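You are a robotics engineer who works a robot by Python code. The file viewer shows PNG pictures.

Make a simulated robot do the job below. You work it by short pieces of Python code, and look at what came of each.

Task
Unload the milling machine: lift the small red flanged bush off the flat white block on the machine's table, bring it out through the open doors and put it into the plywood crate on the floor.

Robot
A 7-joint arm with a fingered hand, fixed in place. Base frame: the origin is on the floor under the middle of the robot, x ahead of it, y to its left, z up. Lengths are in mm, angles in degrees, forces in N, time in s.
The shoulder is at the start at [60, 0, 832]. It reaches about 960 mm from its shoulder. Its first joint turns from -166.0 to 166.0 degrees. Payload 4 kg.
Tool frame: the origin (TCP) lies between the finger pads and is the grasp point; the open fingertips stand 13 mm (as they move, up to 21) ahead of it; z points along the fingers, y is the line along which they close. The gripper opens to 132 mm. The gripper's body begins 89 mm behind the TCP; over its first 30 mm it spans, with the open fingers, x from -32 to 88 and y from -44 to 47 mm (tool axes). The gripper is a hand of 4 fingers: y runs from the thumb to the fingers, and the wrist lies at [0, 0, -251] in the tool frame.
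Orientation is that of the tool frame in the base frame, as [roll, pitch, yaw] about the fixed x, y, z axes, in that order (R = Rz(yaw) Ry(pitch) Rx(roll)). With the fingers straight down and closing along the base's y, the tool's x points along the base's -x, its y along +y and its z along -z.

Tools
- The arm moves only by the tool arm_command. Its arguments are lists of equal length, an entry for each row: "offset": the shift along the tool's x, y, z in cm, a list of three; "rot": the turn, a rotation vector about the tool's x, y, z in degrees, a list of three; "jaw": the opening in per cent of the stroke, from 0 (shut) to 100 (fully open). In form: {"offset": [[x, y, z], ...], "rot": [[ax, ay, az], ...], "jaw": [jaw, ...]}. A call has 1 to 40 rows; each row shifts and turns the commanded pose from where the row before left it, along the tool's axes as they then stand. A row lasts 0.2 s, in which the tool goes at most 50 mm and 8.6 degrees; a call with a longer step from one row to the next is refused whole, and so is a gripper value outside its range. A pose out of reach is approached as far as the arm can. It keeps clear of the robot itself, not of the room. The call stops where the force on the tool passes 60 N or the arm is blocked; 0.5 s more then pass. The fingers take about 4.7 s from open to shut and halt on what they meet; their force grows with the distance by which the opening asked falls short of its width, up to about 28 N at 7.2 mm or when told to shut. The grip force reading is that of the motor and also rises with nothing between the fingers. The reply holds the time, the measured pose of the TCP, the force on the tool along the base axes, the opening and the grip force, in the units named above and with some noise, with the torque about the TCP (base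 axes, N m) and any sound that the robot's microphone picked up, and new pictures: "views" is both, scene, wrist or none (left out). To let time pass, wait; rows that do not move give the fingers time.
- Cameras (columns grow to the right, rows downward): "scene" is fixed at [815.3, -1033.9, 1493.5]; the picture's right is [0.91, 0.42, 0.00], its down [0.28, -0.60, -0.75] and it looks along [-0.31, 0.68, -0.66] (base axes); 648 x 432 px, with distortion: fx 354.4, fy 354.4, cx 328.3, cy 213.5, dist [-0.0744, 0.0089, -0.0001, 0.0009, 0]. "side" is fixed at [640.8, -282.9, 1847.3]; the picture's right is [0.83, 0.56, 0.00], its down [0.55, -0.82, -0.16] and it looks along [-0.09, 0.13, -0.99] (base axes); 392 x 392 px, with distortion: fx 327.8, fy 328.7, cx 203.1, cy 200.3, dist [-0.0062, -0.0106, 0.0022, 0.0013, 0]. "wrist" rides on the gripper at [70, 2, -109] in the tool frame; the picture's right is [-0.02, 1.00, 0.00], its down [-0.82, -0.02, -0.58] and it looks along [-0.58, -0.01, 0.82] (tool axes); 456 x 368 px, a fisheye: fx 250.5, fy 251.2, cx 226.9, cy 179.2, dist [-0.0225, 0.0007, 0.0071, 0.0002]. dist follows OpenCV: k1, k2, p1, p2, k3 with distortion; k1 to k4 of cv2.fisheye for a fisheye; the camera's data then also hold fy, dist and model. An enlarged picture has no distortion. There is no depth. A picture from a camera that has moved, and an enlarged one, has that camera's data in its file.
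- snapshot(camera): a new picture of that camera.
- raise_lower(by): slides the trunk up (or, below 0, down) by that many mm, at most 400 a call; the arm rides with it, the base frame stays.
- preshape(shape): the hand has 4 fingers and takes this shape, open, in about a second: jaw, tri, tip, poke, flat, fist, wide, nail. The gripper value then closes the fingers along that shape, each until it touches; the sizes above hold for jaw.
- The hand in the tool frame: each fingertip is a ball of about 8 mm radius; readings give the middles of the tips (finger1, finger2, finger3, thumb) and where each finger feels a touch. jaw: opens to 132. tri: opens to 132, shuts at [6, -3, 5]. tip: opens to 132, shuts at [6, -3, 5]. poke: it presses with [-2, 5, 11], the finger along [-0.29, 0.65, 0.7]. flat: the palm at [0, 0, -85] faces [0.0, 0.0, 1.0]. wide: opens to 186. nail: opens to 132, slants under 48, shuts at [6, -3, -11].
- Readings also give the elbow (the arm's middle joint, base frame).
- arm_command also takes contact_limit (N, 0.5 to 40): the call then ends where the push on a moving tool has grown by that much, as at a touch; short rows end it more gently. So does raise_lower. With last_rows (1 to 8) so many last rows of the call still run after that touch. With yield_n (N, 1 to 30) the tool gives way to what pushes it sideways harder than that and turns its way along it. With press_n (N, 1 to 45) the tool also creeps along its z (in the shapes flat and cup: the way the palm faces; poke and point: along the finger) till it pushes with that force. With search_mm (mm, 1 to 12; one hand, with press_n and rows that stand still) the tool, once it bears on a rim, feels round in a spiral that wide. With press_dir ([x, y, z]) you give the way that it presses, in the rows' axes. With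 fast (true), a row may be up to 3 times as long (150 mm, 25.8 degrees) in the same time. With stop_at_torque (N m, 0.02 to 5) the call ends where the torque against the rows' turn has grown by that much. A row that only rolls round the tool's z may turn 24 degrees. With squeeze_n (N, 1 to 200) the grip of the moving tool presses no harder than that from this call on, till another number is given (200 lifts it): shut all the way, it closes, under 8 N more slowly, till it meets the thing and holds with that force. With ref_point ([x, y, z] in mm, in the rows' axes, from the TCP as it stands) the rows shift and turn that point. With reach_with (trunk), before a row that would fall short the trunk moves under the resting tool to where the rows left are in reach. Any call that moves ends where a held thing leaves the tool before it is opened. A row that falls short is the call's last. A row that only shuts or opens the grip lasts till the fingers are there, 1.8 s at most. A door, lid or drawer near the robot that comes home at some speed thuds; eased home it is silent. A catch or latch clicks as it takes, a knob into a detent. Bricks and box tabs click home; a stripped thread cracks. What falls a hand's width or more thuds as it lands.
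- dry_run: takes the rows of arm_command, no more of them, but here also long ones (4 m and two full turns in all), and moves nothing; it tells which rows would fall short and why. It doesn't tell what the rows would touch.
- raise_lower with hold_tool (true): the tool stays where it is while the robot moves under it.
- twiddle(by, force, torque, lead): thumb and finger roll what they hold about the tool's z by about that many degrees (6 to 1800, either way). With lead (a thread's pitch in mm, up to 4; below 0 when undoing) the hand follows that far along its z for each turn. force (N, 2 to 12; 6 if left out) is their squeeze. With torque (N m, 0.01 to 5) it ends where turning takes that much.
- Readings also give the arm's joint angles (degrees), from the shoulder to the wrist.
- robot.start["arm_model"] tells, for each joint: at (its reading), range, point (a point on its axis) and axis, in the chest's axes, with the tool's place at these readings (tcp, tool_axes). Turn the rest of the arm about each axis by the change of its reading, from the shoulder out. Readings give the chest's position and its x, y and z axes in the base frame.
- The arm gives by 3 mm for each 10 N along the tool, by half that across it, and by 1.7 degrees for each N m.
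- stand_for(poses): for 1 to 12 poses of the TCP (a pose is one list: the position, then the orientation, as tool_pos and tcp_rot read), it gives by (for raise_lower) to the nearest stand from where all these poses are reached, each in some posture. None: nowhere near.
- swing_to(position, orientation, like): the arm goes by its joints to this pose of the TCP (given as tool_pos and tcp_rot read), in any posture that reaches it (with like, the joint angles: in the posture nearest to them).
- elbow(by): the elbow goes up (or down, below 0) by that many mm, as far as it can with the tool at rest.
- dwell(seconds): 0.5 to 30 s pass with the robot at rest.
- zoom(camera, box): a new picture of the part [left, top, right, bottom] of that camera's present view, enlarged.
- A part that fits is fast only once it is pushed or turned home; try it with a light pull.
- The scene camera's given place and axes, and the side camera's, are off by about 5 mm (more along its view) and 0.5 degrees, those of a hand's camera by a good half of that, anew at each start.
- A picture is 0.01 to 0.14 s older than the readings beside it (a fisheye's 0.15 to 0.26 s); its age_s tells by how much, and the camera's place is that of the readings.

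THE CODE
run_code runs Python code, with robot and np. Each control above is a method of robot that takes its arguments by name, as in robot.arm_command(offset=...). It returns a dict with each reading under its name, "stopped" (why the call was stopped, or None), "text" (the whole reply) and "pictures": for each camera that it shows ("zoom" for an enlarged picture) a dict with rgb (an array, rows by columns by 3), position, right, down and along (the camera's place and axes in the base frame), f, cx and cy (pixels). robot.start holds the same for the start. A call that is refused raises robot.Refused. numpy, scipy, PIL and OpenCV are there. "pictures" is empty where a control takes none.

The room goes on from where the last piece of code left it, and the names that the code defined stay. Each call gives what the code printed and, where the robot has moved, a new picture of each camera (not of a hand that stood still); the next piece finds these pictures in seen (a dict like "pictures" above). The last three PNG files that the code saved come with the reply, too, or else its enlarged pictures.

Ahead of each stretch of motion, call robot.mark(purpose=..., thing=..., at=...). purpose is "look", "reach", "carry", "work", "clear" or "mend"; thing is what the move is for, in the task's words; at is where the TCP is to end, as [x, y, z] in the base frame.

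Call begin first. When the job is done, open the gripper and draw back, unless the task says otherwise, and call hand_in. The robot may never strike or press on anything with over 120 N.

Request:
begin()

```text
The code runs in /workdir/runs/start0.
time_s: 0.0
tool_pos: [386.9, -123.3, 1102.0]
tcp_rot: [-179.9, 0.2, -180.0]
wrist_force: [-0.1, 0.1, 0.5]
moment: [0.01, 0.0, 0.0]
width: 132.0
gripper_force: 0.0
shape: jaw
fingertips: [[18.5, 74.0, 4.9], [-18.4, 74.5, 4.9], [-17.5, -74.1, 4.5], [18.4, -74.4, 5.2]]
joint angles: [16.6, 3.6, -5.4, 65.7, 0.6, 110.9, -111.8]
elbow: [116.2, -21.3, 1195.4]
trunk travel left (down, up): [-277.0, 313.0]
chest position: [-3.1, 4.5, 834.2]
chest axes: [[1.0, 0.0004, 0.0037], [-0.0004, 1.0, -0.0056], [-0.0037, 0.0056, 1.0]]
at 0 s; pictures: scene, wrist, side
```

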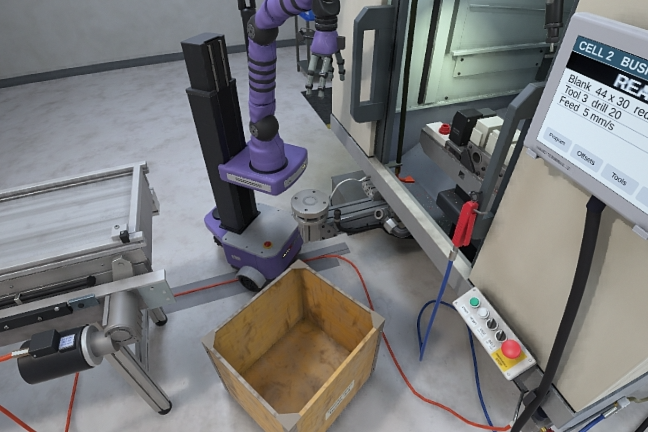

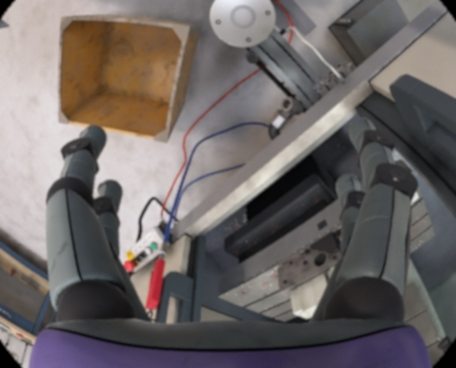

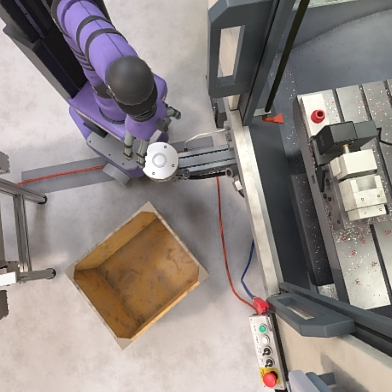

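```python
from PIL import Image
import cv2, json
print(robot.start.keys())
print(robot.start['arm_model'])
for k,v in robot.start['pictures'].items():
    print(k,{a:(b if a!='rgb' else b.shape) for a,b in v.items()})
def save(p,name,s=1):
    im=Image.fromarray(p['rgb'] if isinstance(p,dict) else p)
    if s!=1: im=im.resize((int(im.width*s),int(im.height*s)),Image.LANCZOS)
    im.save(name)
P0=robot.start['pictures']
save(P0['scene'],'a.png',2);save(P0['side'],'b.png',3);save(P0['wrist'],'c.png',2)
```

```text
dict_keys(['stopped', 'text', 'time_s', 'tool_pos', 'tcp_rot', 'wrist_force', 'moment', 'width', 'gripper_force', 'shape', 'fingertips', 'joint angles', 'elbow', 'trunk travel left (down, up)', 'chest position', 'chest axes', 'pictures', 'arm_model'])
{'at': [16.61, 3.65, -5.39, 65.66, 0.56, 110.94, -111.79], 'range': [[-164.0, 164.0], [-84.0, 118.0], [-147.0, 147.0], [2.0, 147.0], [-164.0, 164.0], [-115.0, 115.0], [-172.0, 172.0]], 'point': [[62.5, -3.7, -166.8], [63.1, -4.6, -1.1], [70.3, -7.3, 109.5], [121.7, -27.4, 365.0], [201.5, -59.5, 437.0], [396.9, -138.2, 515.3], [396.4, -137.5, 445.3]], 'axis': [[-0.0037, 0.0056, -1.0], [0.2859, 0.9583, 0.0043], [0.0647, -0.0238, 0.9976], [0.3745, 0.9272, -0.0022], [0.8694, -0.3503, 0.3484], [0.3713, 0.9285, 0.007], [-0.0063, 0.01, -0.9999]], 'slides': [False, False, False, False, False, False, False], 'tcp': [395.3, -135.7, 263.9], 'tool_axes': [[-1.0, 0.0001, 0.0063], [0.0002, 0.9999, 0.01], [-0.0063, 0.01, -0.9999]]}
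scene {'position': array([  815.3, -1033.9,  1493.5]), 'right': array([0.9093, 0.416 , 0.    ]), 'down': array([ 0.275 , -0.6011, -0.7504]), 'along': array([-0.3122,  0.6824, -0.661 ]), 'f': 354.4, 'cx': 328.3, 'cy': 213.5, 'fy': 354.4, 'dist': array([-0.0744,  0.0089, -0.0001,  0.0009,  0.    ]), 'model': 'radial', 'age_s': 0.095, 'rgb': (432, 648, 3)}
wrist {'position': array([ 316.5, -121.9, 1210.6]), 'right': array([ 0.023 ,  0.9997, -0.0019]), 'down': array([ 0.8148, -0.0177,  0.5794]), 'along': array([ 0.5792, -0.0149, -0.815 ]), 'f': 250.5, 'cx': 226.9, 'cy': 179.2, 'fy': 251.2, 'dist': array([-0.0225,  0.0007,  0.0071,  0.0002]), 'model': 'fisheye', 'age_s': 0.2, 'rgb': (368, 456, 3)}
side {'position': array([ 640.8, -282.9, 1847.3]), 'right': array([0.8304, 0.5572, 0.    ]), 'down': array([ 0.5502, -0.82  , -0.1577]), 'along': array([-0.0879,  0.131 , -0.9875]), 'f': 327.8, 'cx': 203.1, 'cy': 200.3, 'fy': 328.7, 'dist': array([-0.0062, -0.0106,  0.0022,  0.0013,  0.    ]), 'model': 'radial', 'age_s': 0.09, 'rgb': (392, 392, 3)}
at 0 s; pictures: a.png, b.png, c.png
```

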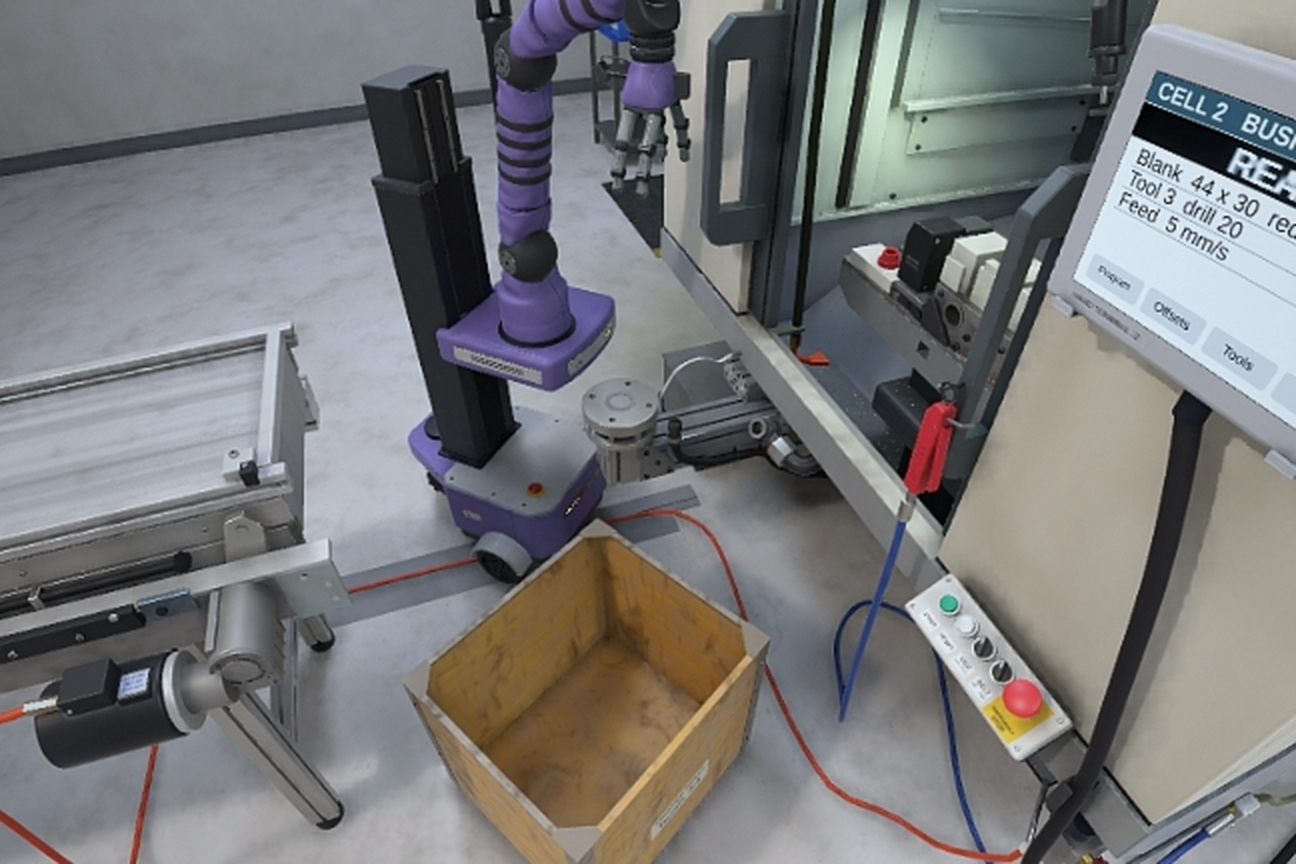

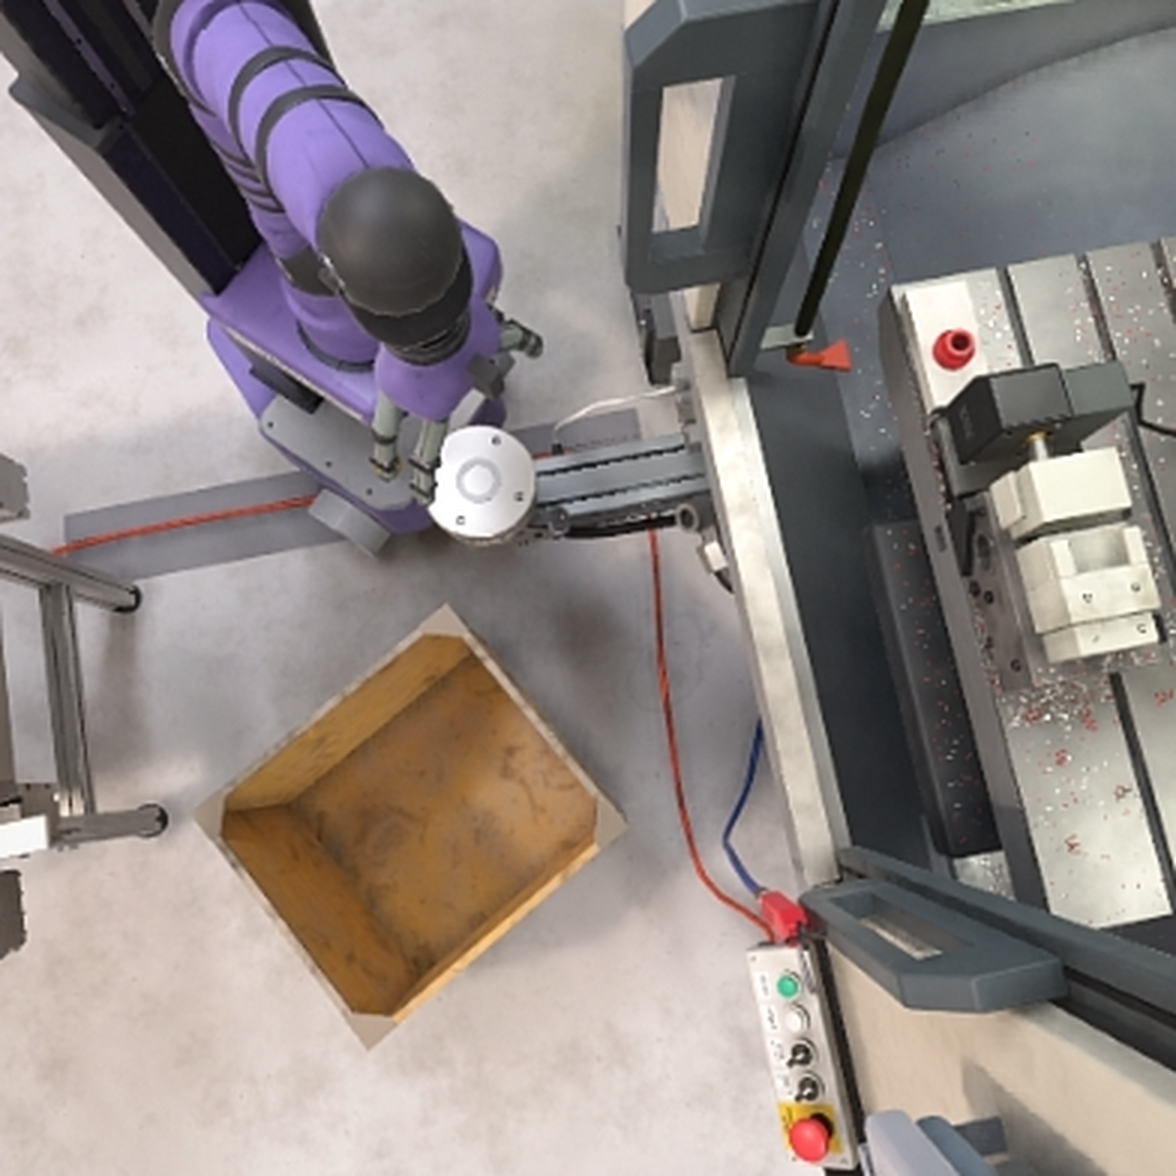

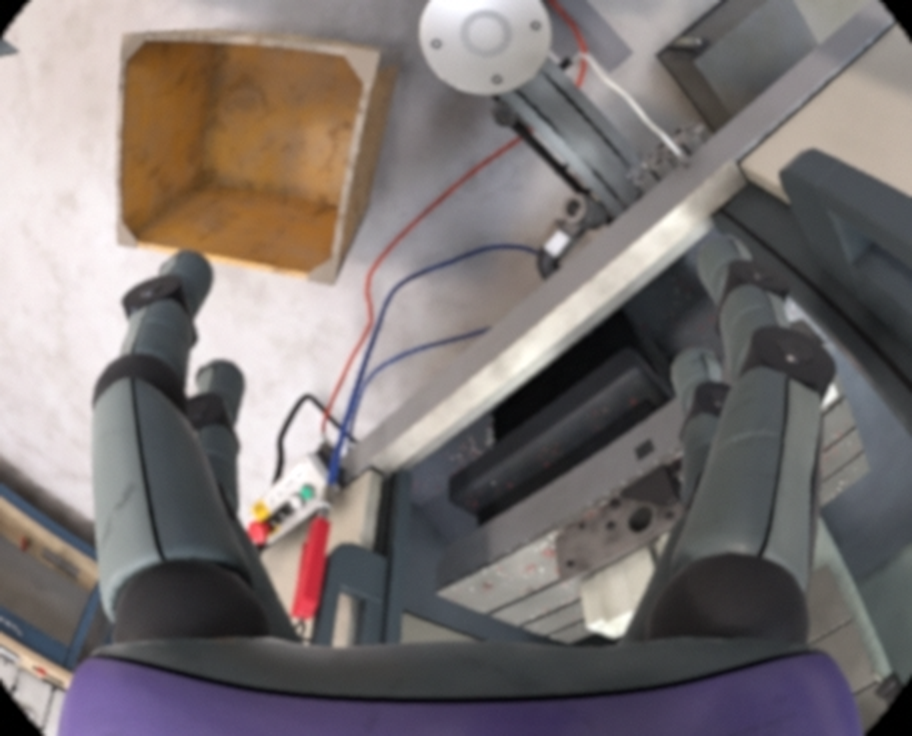

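```python
Z={}
def zoom(cam,box,name):
    r=robot.zoom(camera=cam,box=box); p=r['pictures']['zoom']; Z[name]=p
    print(name,{a:(b if a!='rgb' else b.shape) for a,b in p.items()})
    return p
save(zoom('scene',[415,95,495,155],'s1'),'a.png',1.5)
save(zoom('side',[285,85,355,155],'t1'),'b.png',2)
save(zoom('scene',[500,0,648,160],'s2'),'c.png',1.5)
```

```text
s1 {'position': array([  815.3, -1033.9,  1493.5]), 'right': array([0.9093, 0.416 , 0.    ]), 'down': array([ 0.275 , -0.6011, -0.7504]), 'along': array([-0.3122,  0.6824, -0.661 ]), 'f': 2472.2, 'cx': -575.5, 'cy': 846.6, 'age_s': 0.095, 'rgb': (436, 648, 3)}
t1 {'position': array([ 640.8, -282.9, 1847.3]), 'right': array([0.8304, 0.5572, 0.    ]), 'down': array([ 0.5502, -0.82  , -0.1577]), 'along': array([-0.0879,  0.131 , -0.9875]), 'f': 1825.9, 'cx': -456.4, 'cy': 644.1, 'age_s': 0.09, 'rgb': (392, 392, 3)}
s2 {'position': array([  815.3, -1033.9,  1493.5]), 'right': array([0.9093, 0.416 , 0.    ]), 'down': array([ 0.275 , -0.6011, -0.7504]), 'along': array([-0.3122,  0.6824, -0.661 ]), 'f': 864.9, 'cx': -244.5, 'cy': 569.1, 'age_s': 0.095, 'rgb': (436, 648, 3)}
at 0 s; pictures: a.png, b.png, c.png
```

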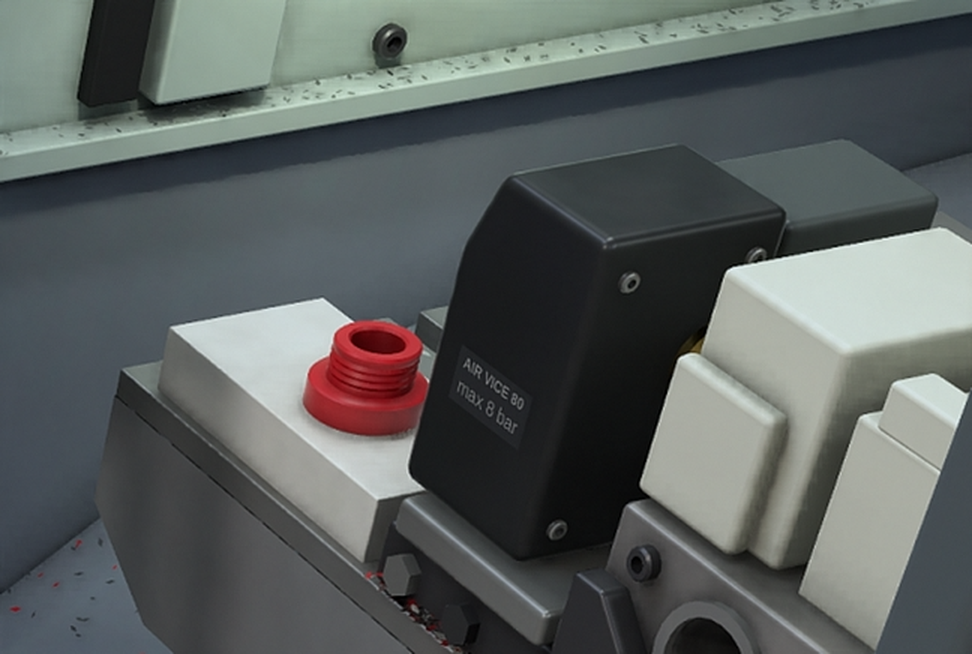

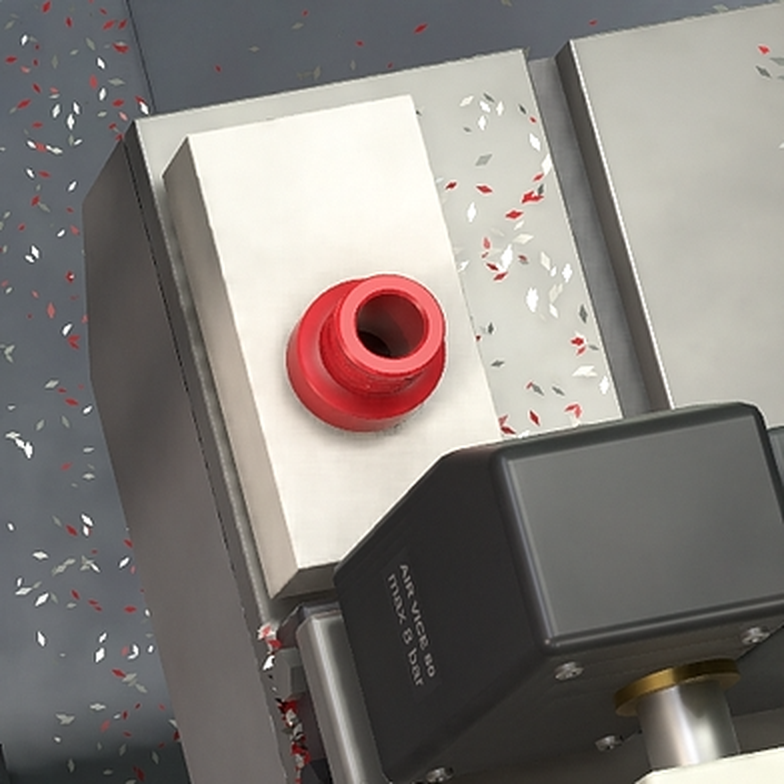

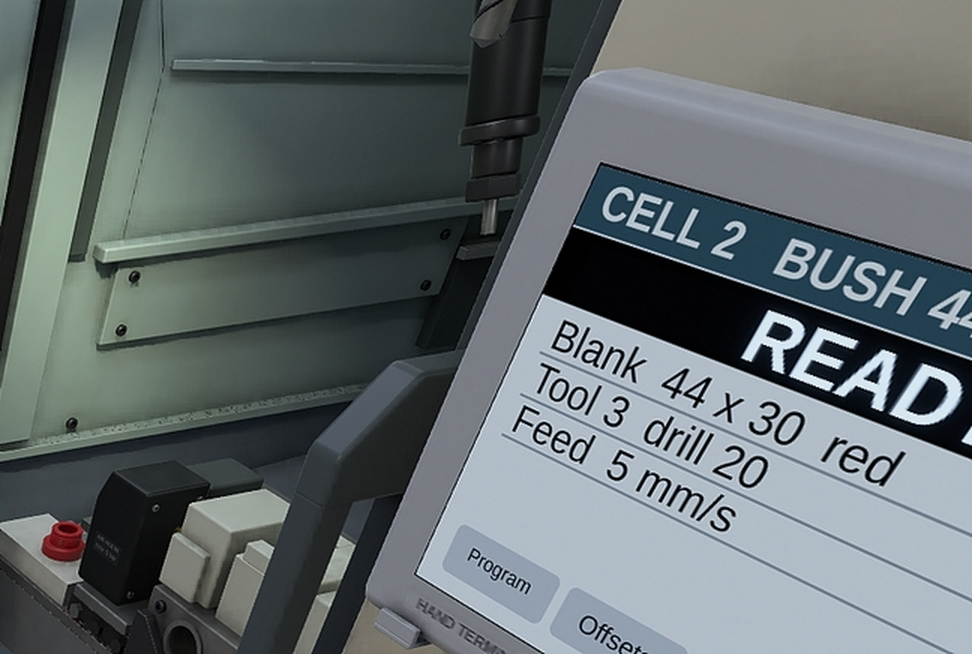

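```python
np.set_printoptions(precision=1,suppress=True,linewidth=160)
def ray(p,u,v,s=1):
    u=(u+0.5)/s-0.5; v=(v+0.5)/s-0.5
    K=np.array([[p['f'],0,p['cx']],[0,p.get('fy',p['f']),p['cy']],[0,0,1.]])
    pt=np.array([[[u,v]]],float)
    if p.get('model')=='fisheye': x,y=cv2.fisheye.undistortPoints(pt,K,np.array(p['dist'],float))[0,0]
    elif 'dist' in p: x,y=cv2.undistortPoints(pt,K,np.array(p['dist'],float))[0,0]
    else: x,y=(u-K[0,2])/K[0,0],(v-K[1,2])/K[1,1]
    d=x*np.array(p['right'])+y*np.array(p['down'])+np.array(p['along'])
    return np.array(p['position'],float),d/np.linalg.norm(d)
def tri(*rs):
    A=np.zeros((3,3));b=np.zeros(3)
    for o,d in rs:
        M=np.eye(3)-np.outer(d,d);A+=M;b+=M@o
    X=np.linalg.solve(A,b)
    return X,[round(float(np.linalg.norm(np.cross(X-o,d))),1) for o,d in rs]
def onz(r,z):
    o,d=r; return o+d*(z-o[2])/d[2]
def proj(p,X,s=1):
    X=np.atleast_2d(np.array(X,float))-p['position']
    C=np.stack([X@p['right'],X@p['down'],X@p['along']],1)
    K=np.array([[p['f'],0,p['cx']],[0,p.get('fy',p['f']),p['cy']],[0,0,1.]])
    if p.get('model')=='fisheye': uv=cv2.fisheye.projectPoints(C[None],np.zeros(3),np.zeros(3),K,np.array(p['dist'],float))[0][0]
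    else: uv=cv2.projectPoints(C,np.zeros(3),np.zeros(3),K,np.array(p.get('dist',np.zeros(5)),float))[0][:,0]
    return (uv+0.5)*s-0.5
pairs={'bushtop':((378,340),(392,325)),'blk_far_front':((170,326),(189,137)),'blk_far_back':((324,298),(411,96)),'blk_near_front':((378,499),(298,568)),
'blk_far_front_bot':((159,389),(164,176)),
'vise_top_ff':((511,177),(500,447)),'vise_top_nf':((606,244),(548,645)),'vise_top_fb':((680,145),(752,404)),'table_c':((121,368),(134,121))}
for k,(a,b) in pairs.items():
    print(k,*tri(ray(Z['s1'],*a,1.5),ray(Z['t1'],*b,2)))
save(zoom('scene',[300,0,500,220],'s3'),'a.png',2)
save(zoom('side',[190,0,340,150],'t3'),'b.png',2.5)
save(zoom('side',[230,230,392,392],'t4'),'c.png',2.5)
```

```text
bushtop [709.1 295.2 847. ] [1.2, 1.2]
blk_far_front [629.8 327.9 820.6] [1.0, 1.0]
blk_far_back [678.8 376.6 820.2] [1.4, 1.4]
blk_near_front [726.9 231.2 818.3] [1.4, 1.4]
blk_far_front_bot [629.9 328.9 793.4] [1.3, 1.3]
vise_top_ff [743.5 224.3 947.2] [1.9, 1.9]
vise_top_nf [780.1 184.3 948.2] [1.4, 1.4]
vise_top_fb [791.7 270.1 948.5] [2.0, 2.0]
table_c [612.7 338.8 793.9] [1.1, 1.1]
s3 {'position': array([  815.3, -1033.9,  1493.5]), 'right': array([0.9, 0.4, 0. ]), 'down': array([ 0.3, -0.6, -0.8]), 'along': array([-0.3,  0.7, -0.7]), 'f': 672.5, 'cx': 181.4, 'cy': 423.7, 'age_s': 0.095, 'rgb': (436, 648, 3)}
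t3 {'position': array([ 640.8, -282.9, 1847.3]), 'right': array([0.8, 0.6, 0. ]), 'down': array([ 0.6, -0.8, -0.2]), 'along': array([-0.1,  0.1, -1. ]), 'f': 847.6, 'cx': 34.9, 'cy': 521.8, 'age_s': 0.09, 'rgb': (392, 392, 3)}
t4 {'position': array([ 640.8, -282.9, 1847.3]), 'right': array([0.8, 0.6, 0. ]), 'down': array([ 0.6, -0.8, -0.2]), 'along': array([-0.1,  0.1, -1. ]), 'f': 789.3, 'cx': -64.4, 'cy': -70.2, 'age_s': 0.09, 'rgb': (392, 392, 3)}
at 0 s; pictures: a.png, b.png, c.png
```

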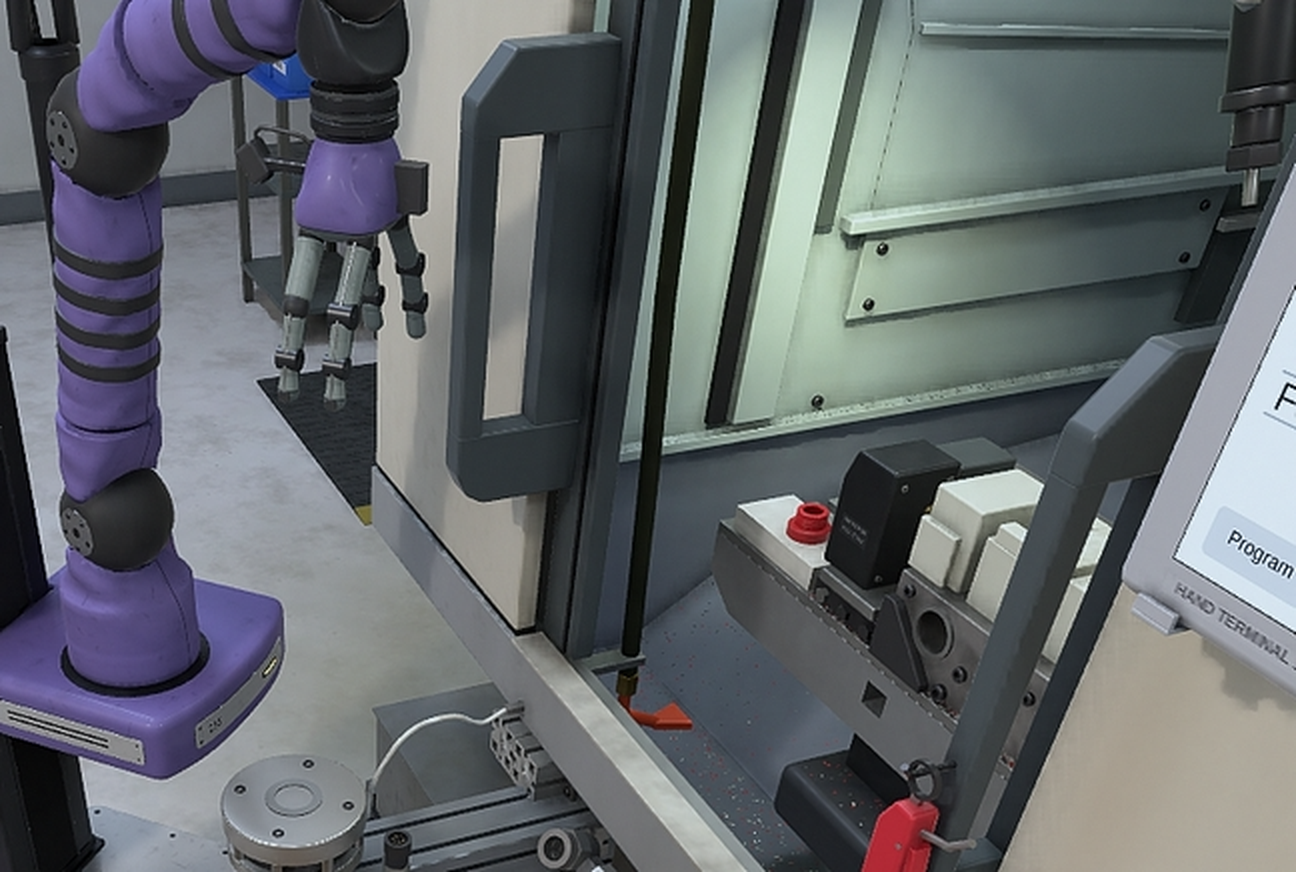

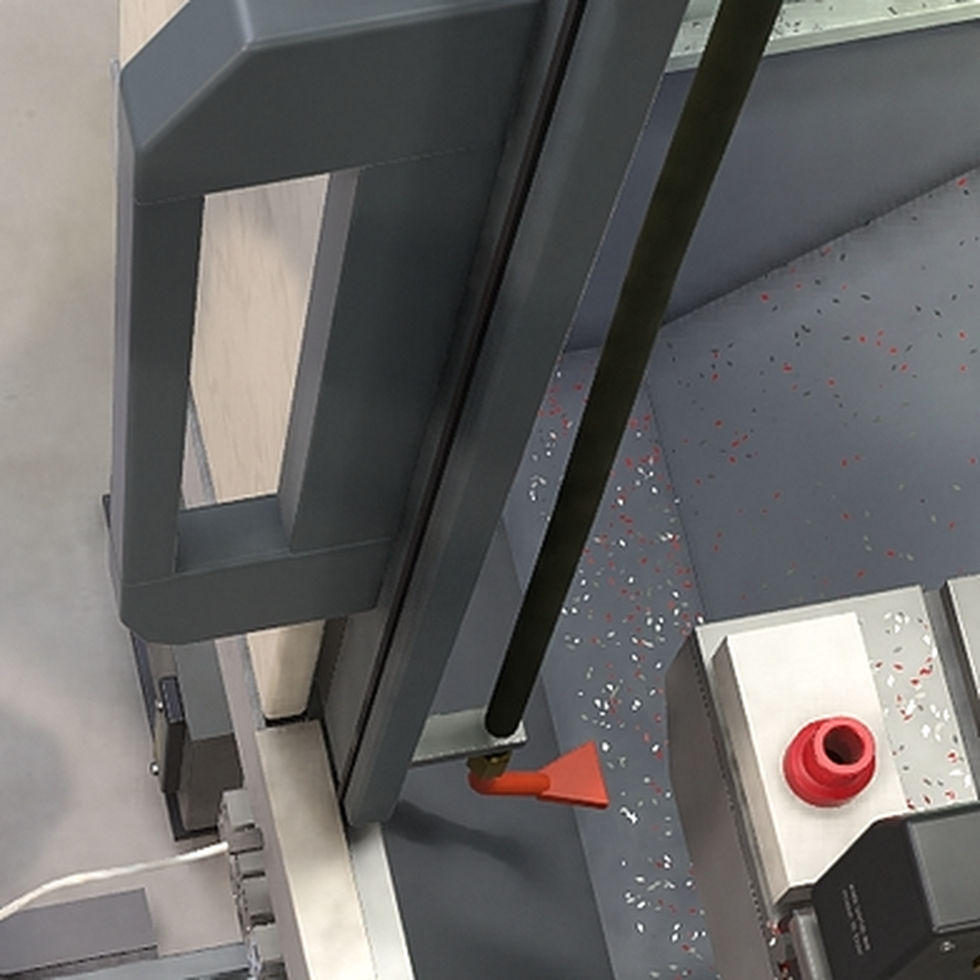

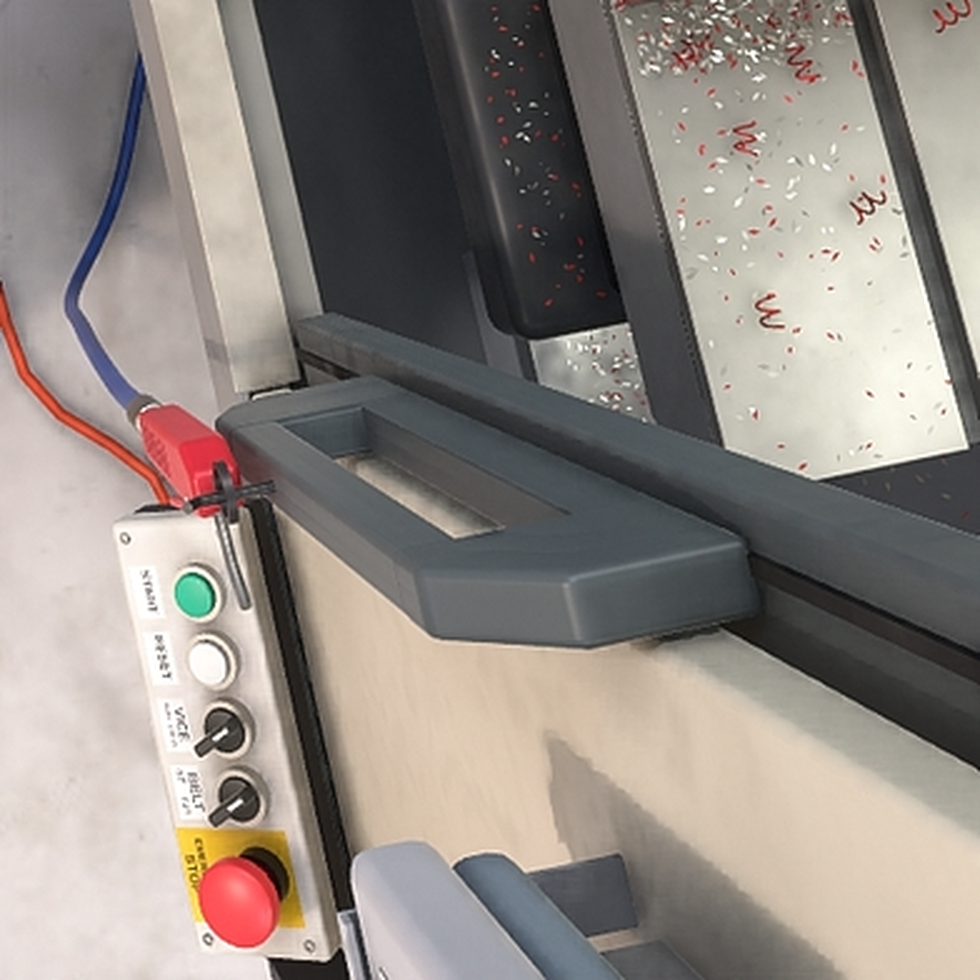

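```python
n_=np.array([1,1,0])/2**.5; t_=np.array([-1,1,0])/2**.5
def M(X): X=np.array(X); return np.stack([X@n_,X@t_,X[...,2]],-1)
def B(n,t,z): return n*n_+t*t_+np.array([0,0,z])
for k,(a,b) in pairs.items():
    X,e=tri(ray(Z['s1'],*a,1.5),ray(Z['t1'],*b,2)); print(k,M(X),e)
pairs2={'hole_top_out':((498,136),(204,195)),'hole_top_in':((560,132),(361,168)),'hole_bot_out':((481,436),(174,572)),'hole_bot_in':((538,426),(291,552)),
'handle_top_corner':((516,53),(247,45)),'handle_out_top':((472,107),(137,150)),'handle_bot':((478,500),(165,643)),
'hose_bot':((631,655),(502,730)),'nozzle':((691,727),(607,806)),'nozzle2':((674,703),(594,742)),'sill':((515,636),(257,730)),'doorbot':((572,657),(350,826)),'doorbot2':((591,652),(390,820))}
for k,(a,b) in pairs2.items():
    X,e=tri(ray(Z['s3'],*a,2),ray(Z['t3'],*b,2.5)); print(k,X,M(X),e)
print('shoulder',M([60,0,832]),'tcp',M(robot.start['tool_pos']))
save(zoom('scene',[190,245,400,432],'s5'),'a.png',2)
save(zoom('side',[55,195,215,355],'t5'),'b.png',2.5)
save(zoom('scene',[270,160,420,260],'s6'),'c.png',2)
```

```text
bushtop [ 710.1 -292.7  847. ] [1.2, 1.2]
blk_far_front [ 677.1 -213.5  820.6] [1.0, 1.0]
blk_far_back [ 746.3 -213.6  820.2] [1.4, 1.4]
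blk_near_front [ 677.5 -350.5  818.3] [1.4, 1.4]
blk_far_front_bot [ 678.  -212.9  793.4] [1.3, 1.3]
vise_top_ff [ 684.3 -367.1  947.2] [1.9, 1.9]
vise_top_nf [ 682.  -421.3  948.2] [1.4, 1.4]
vise_top_fb [ 750.8 -368.8  948.5] [2.0, 2.0]
table_c [ 672.9 -193.7  793.9] [1.1, 1.1]
hole_top_out [ 402.   142.7 1195.6] [ 385.2 -183.3 1195.6] [0.6, 0.6]
hole_top_in [ 441.9  182.2 1194.3] [ 441.3 -183.6 1194.3] [0.9, 0.9]
hole_bot_out [400.4 147.5 929.3] [ 387.5 -178.8  929.3] [0.3, 0.3]
hole_bot_in [443.1 185.  932.5] [ 444.1 -182.5  932.5] [2.6, 2.6]
handle_top_corner [ 407.7  154.8 1255.2] [ 397.7 -178.8 1255.2] [0.6, 0.6]
handle_out_top [ 382.8  129.2 1218.3] [ 362.  -179.3 1218.3] [0.8, 0.8]
handle_bot [401.2 144.8 863.3] [ 386.1 -181.3  863.3] [1.3, 1.3]
hose_bot [543.1 321.8 612.3] [ 611.6 -156.5  612.3] [0.4, 0.4]
nozzle [621.2 371.4 497.8] [ 701.9 -176.7  497.8] [0.5, 0.5]
nozzle2 [590.5 400.8 506.3] [ 701.  -134.1  506.3] [0.6, 0.6]
sill [430.2 212.8 672.1] [ 454.7 -153.8  672.1] [2.3, 2.3]
doorbot [506.1 190.6 677.6] [ 492.7 -223.   677.6] [0.0, 0.0]
doorbot2 [523.2 205.7 679.8] [ 515.4 -224.5  679.8] [0.4, 0.4]
shoulder [ 42.4 -42.4 832. ] tcp [ 186.4 -360.8 1102. ]
s5 {'position': array([  815.3, -1033.9,  1493.5]), 'right': array([0.9, 0.4, 0. ]), 'down': array([ 0.3, -0.6, -0.8]), 'along': array([-0.3,  0.7, -0.7]), 'f': 787.6, 'cx': 402.3, 'cy': -70.3, 'age_s': 0.095, 'rgb': (436, 648, 3)}
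t5 {'position': array([ 640.8, -282.9, 1847.3]), 'right': array([0.8, 0.6, 0. ]), 'down': array([ 0.6, -0.8, -0.2]), 'along': array([-0.1,  0.1, -1. ]), 'f': 799.4, 'cx': 363.0, 'cy': 14.2, 'age_s': 0.09, 'rgb': (392, 392, 3)}
s6 {'position': array([  815.3, -1033.9,  1493.5]), 'right': array([0.9, 0.4, 0. ]), 'down': array([ 0.3, -0.6, -0.8]), 'along': array([-0.3,  0.7, -0.7]), 'f': 1523.0, 'cx': 251.6, 'cy': 233.2, 'age_s': 0.095, 'rgb': (436, 648, 3)}
at 0 s; pictures: a.png, b.png, c.png
```

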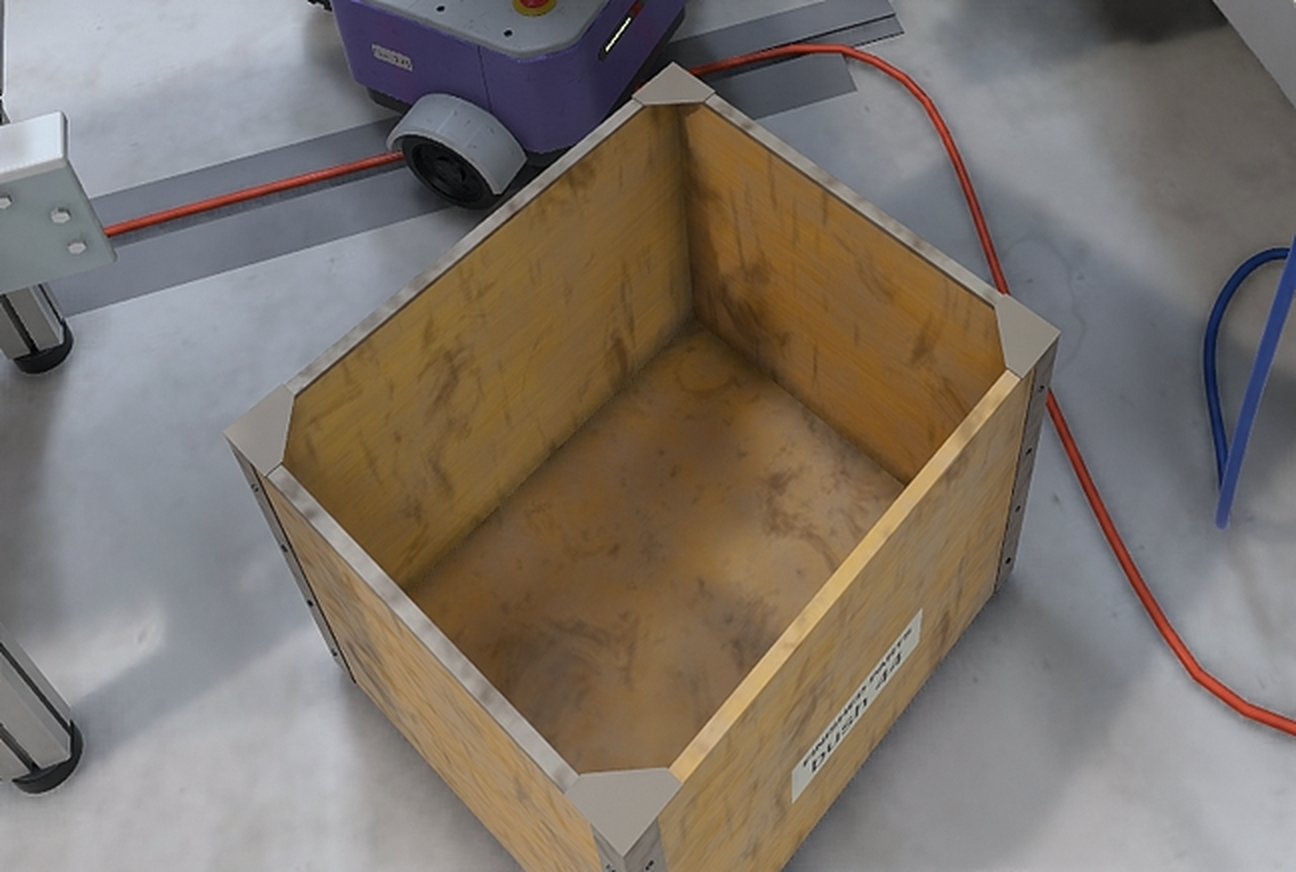

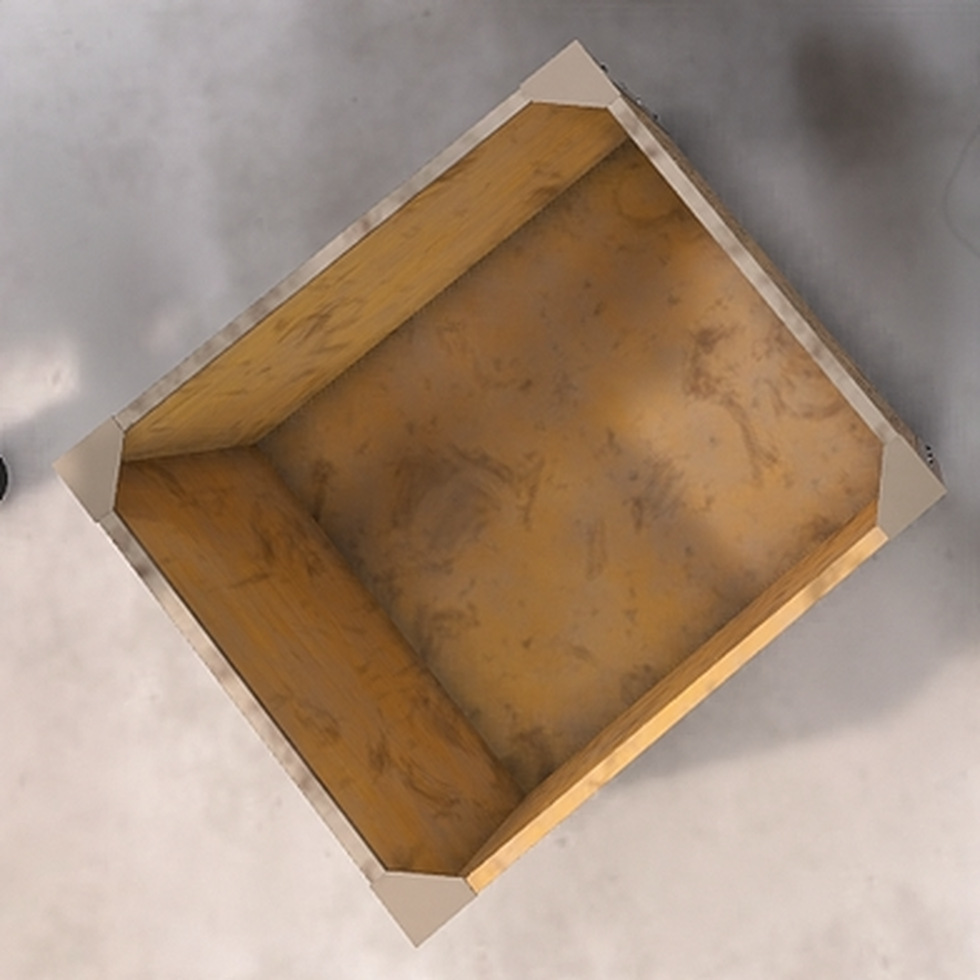

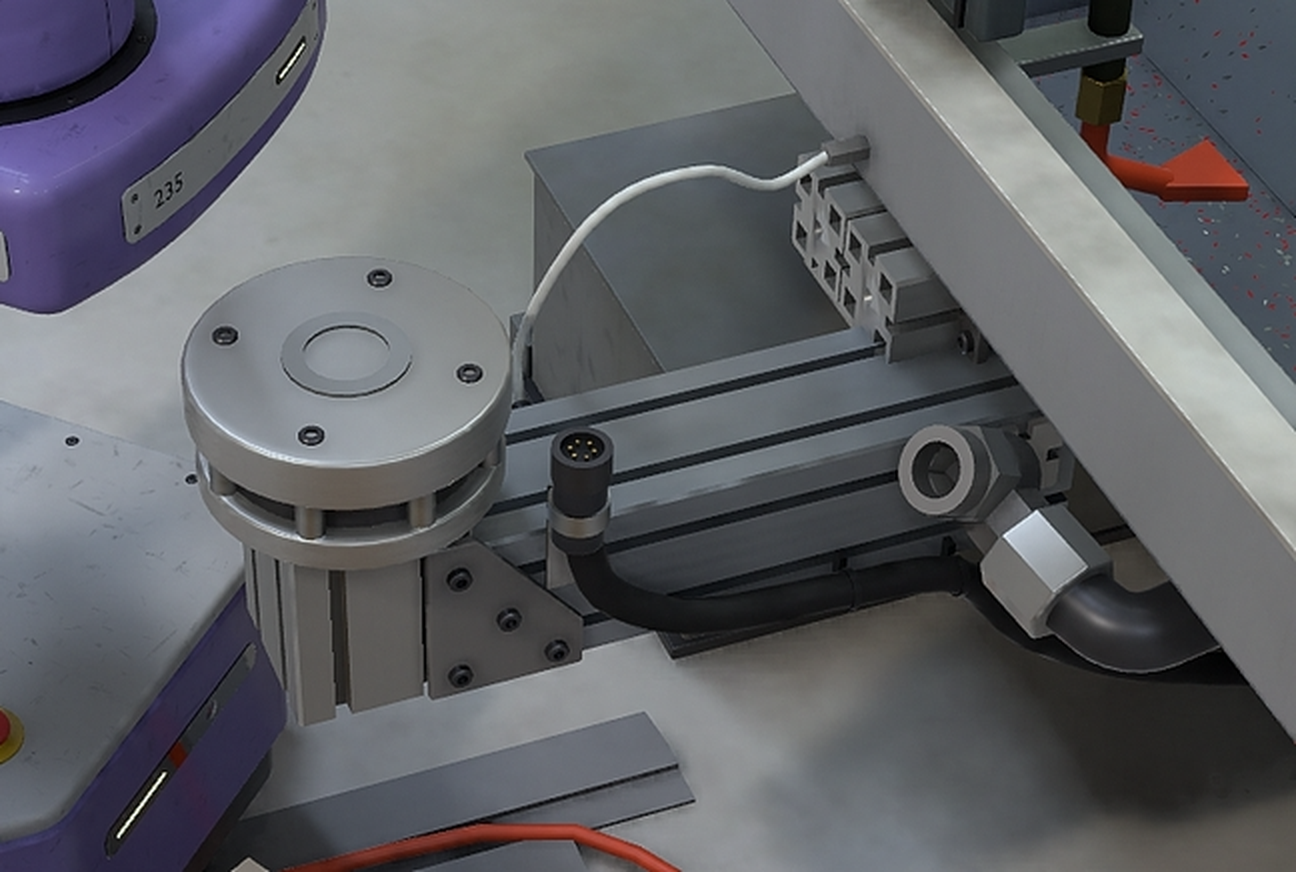

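```python
cr={'c1':((672,62),(576,40)),'c2':((1060,332),(946,490)),'c3':((624,857),(417,947)),'c4':((224,433),(53,465))}
CR={}
for k,(a,b) in cr.items():
    X,e=tri(ray(Z['s5'],*a,2),ray(Z['t5'],*b,2.5)); print(k,X,e); CR[k]=X
print('centre',np.mean(list(CR.values()),0))
for k,(a,b) in {'ring':((708,372),(650,195)),'mark':((775,483),(705,345)),'spot':((657,549),(540,405))}.items():
    print(k,*tri(ray(Z['s5'],*a,2),ray(Z['t5'],*b,2.5)))
for z in (0,10,20,30,50,80):
    print(z,onz(ray(Z['s5'],695,321,2),z),onz(ray(Z['t5'],255,444,2.5),z), onz(ray(Z['s5'],1010,583,2),z))
print('pedestal',*tri(ray(Z['s6'],346,353,2),ray(P0['side'],480,481,3),ray(P0['wrist'],486,33,2)))
print('right handle',[M(x) if i==0 else x for i,x in enumerate(tri(ray(Z['s2'],424,378,1.5),ray(Z['t4'],578,645,2.5)))])
print('right sill',M(onz(ray(Z['t4'],236,392,2.5),672)),M(onz(ray(Z['t4'],300,322,2.5),678)),M(onz(ray(Z['t4'],330,313,2.5),678)))
print('green',tri(ray(P0['scene'],949,603,2),ray(Z['t4'],195,595,2.5)))
print('conv corner',tri(ray(P0['scene'],329,540,2),ray(P0['side'],46,818,3)))
print('hose upper', M(tri(ray(Z['s3'],672,260,2),ray(Z['t3'],750,0,2.5))[0]))
for v in (0,100,200,300): 
    X,e=tri(ray(Z['s3'],700-v*69/655,v,2),ray(Z['t3'],750,0,2.5));print(M(X),e)
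save(zoom('scene',[500,0,590,70],'s7'),'a.png',1.5)
save(zoom('side',[280,60,392,240],'t7'),'b.png',2.5)
save(zoom('scene',[240,0,370,110],'s8'),'c.png',2)
```

```text
c1 [ 316.8 -230.   425.8] [0.3, 0.3]
c2 [ 714.8 -345.   421.8] [0.6, 0.6]
c3 [ 585.6 -794.   420.6] [0.5, 0.5]
c4 [ 187.2 -678.2  422.4] [0.1, 0.1]
centre [ 451.1 -511.8  422.6]
ring [ 367.6 -293.9   41.7] [0.4, 0.4]
mark [ 484.4 -376.2   51.6] [1.5, 1.5]
spot [ 409.  -493.4   81.9] [10.6, 10.6]
0 [ 314.6 -224.3    0. ] [ 193.2 -678.6    0. ] [ 714.8 -349.8    0. ]
10 [ 317.9 -229.8   10. ] [ 195.6 -676.5   10. ] [ 715.4 -354.4   10. ]
20 [ 321.3 -235.2   20. ] [ 198.  -674.3   20. ] [ 716.1 -358.9   20. ]
30 [ 324.6 -240.6   30. ] [ 200.5 -672.2   30. ] [ 716.8 -363.5   30. ]
50 [ 331.3 -251.4   50. ] [ 205.3 -667.9   50. ] [ 718.1 -372.7   50. ]
80 [ 341.4 -267.7   80. ] [ 212.6 -661.5   80. ] [ 720.2 -386.4   80. ]
pedestal [299.1 -83.6 611.7] [2.1, 3.3, 5.3]
right handle [array([ 438.6, -839.6, 1241.9]), [3.2, 3.2]]
right sill [ 449.6 -837.8  672. ] [ 493.6 -805.9  678. ] [ 511.8 -804.3  678. ]
green (array([ 942.4, -379.3,  704.3]), [0.6, 0.6])
conv corner (array([ 169.7, -673.7,  768.6]), [0.1, 0.1])
hose upper [ 684.1   -3.6 1008.4]
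[ 537.6 -221.2 1290.7] [0.4, 0.4]
[ 584.  -152.4 1201.4] [1.4, 1.4]
[ 642.   -66.5 1089.8] [2.7, 2.7]
[716.5  43.8 946.6] [4.3, 4.3]
s7 {'position': array([  815.3, -1033.9,  1493.5]), 'right': array([0.9, 0.4, 0. ]), 'down': array([ 0.3, -0.6, -0.8]), 'along': array([-0.3,  0.7, -0.7]), 'f': 1913.0, 'cx': -908.5, 'cy': 1234.0, 'age_s': 0.095, 'rgb': (436, 648, 3)}
t7 {'position': array([ 640.8, -282.9, 1847.3]), 'right': array([0.8, 0.6, 0. ]), 'down': array([ 0.6, -0.8, -0.2]), 'along': array([-0.1,  0.1, -1. ]), 'f': 711.0, 'cx': -60.1, 'cy': 306.1, 'age_s': 0.09, 'rgb': (392, 392, 3)}
s8 {'position': array([  815.3, -1033.9,  1493.5]), 'right': array([0.9, 0.4, 0. ]), 'down': array([ 0.3, -0.6, -0.8]), 'along': array([-0.3,  0.7, -0.7]), 'f': 1327.4, 'cx': 414.9, 'cy': 826.3, 'age_s': 0.095, 'rgb': (436, 648, 3)}
at 0 s; pictures: a.png, b.png, c.png
```

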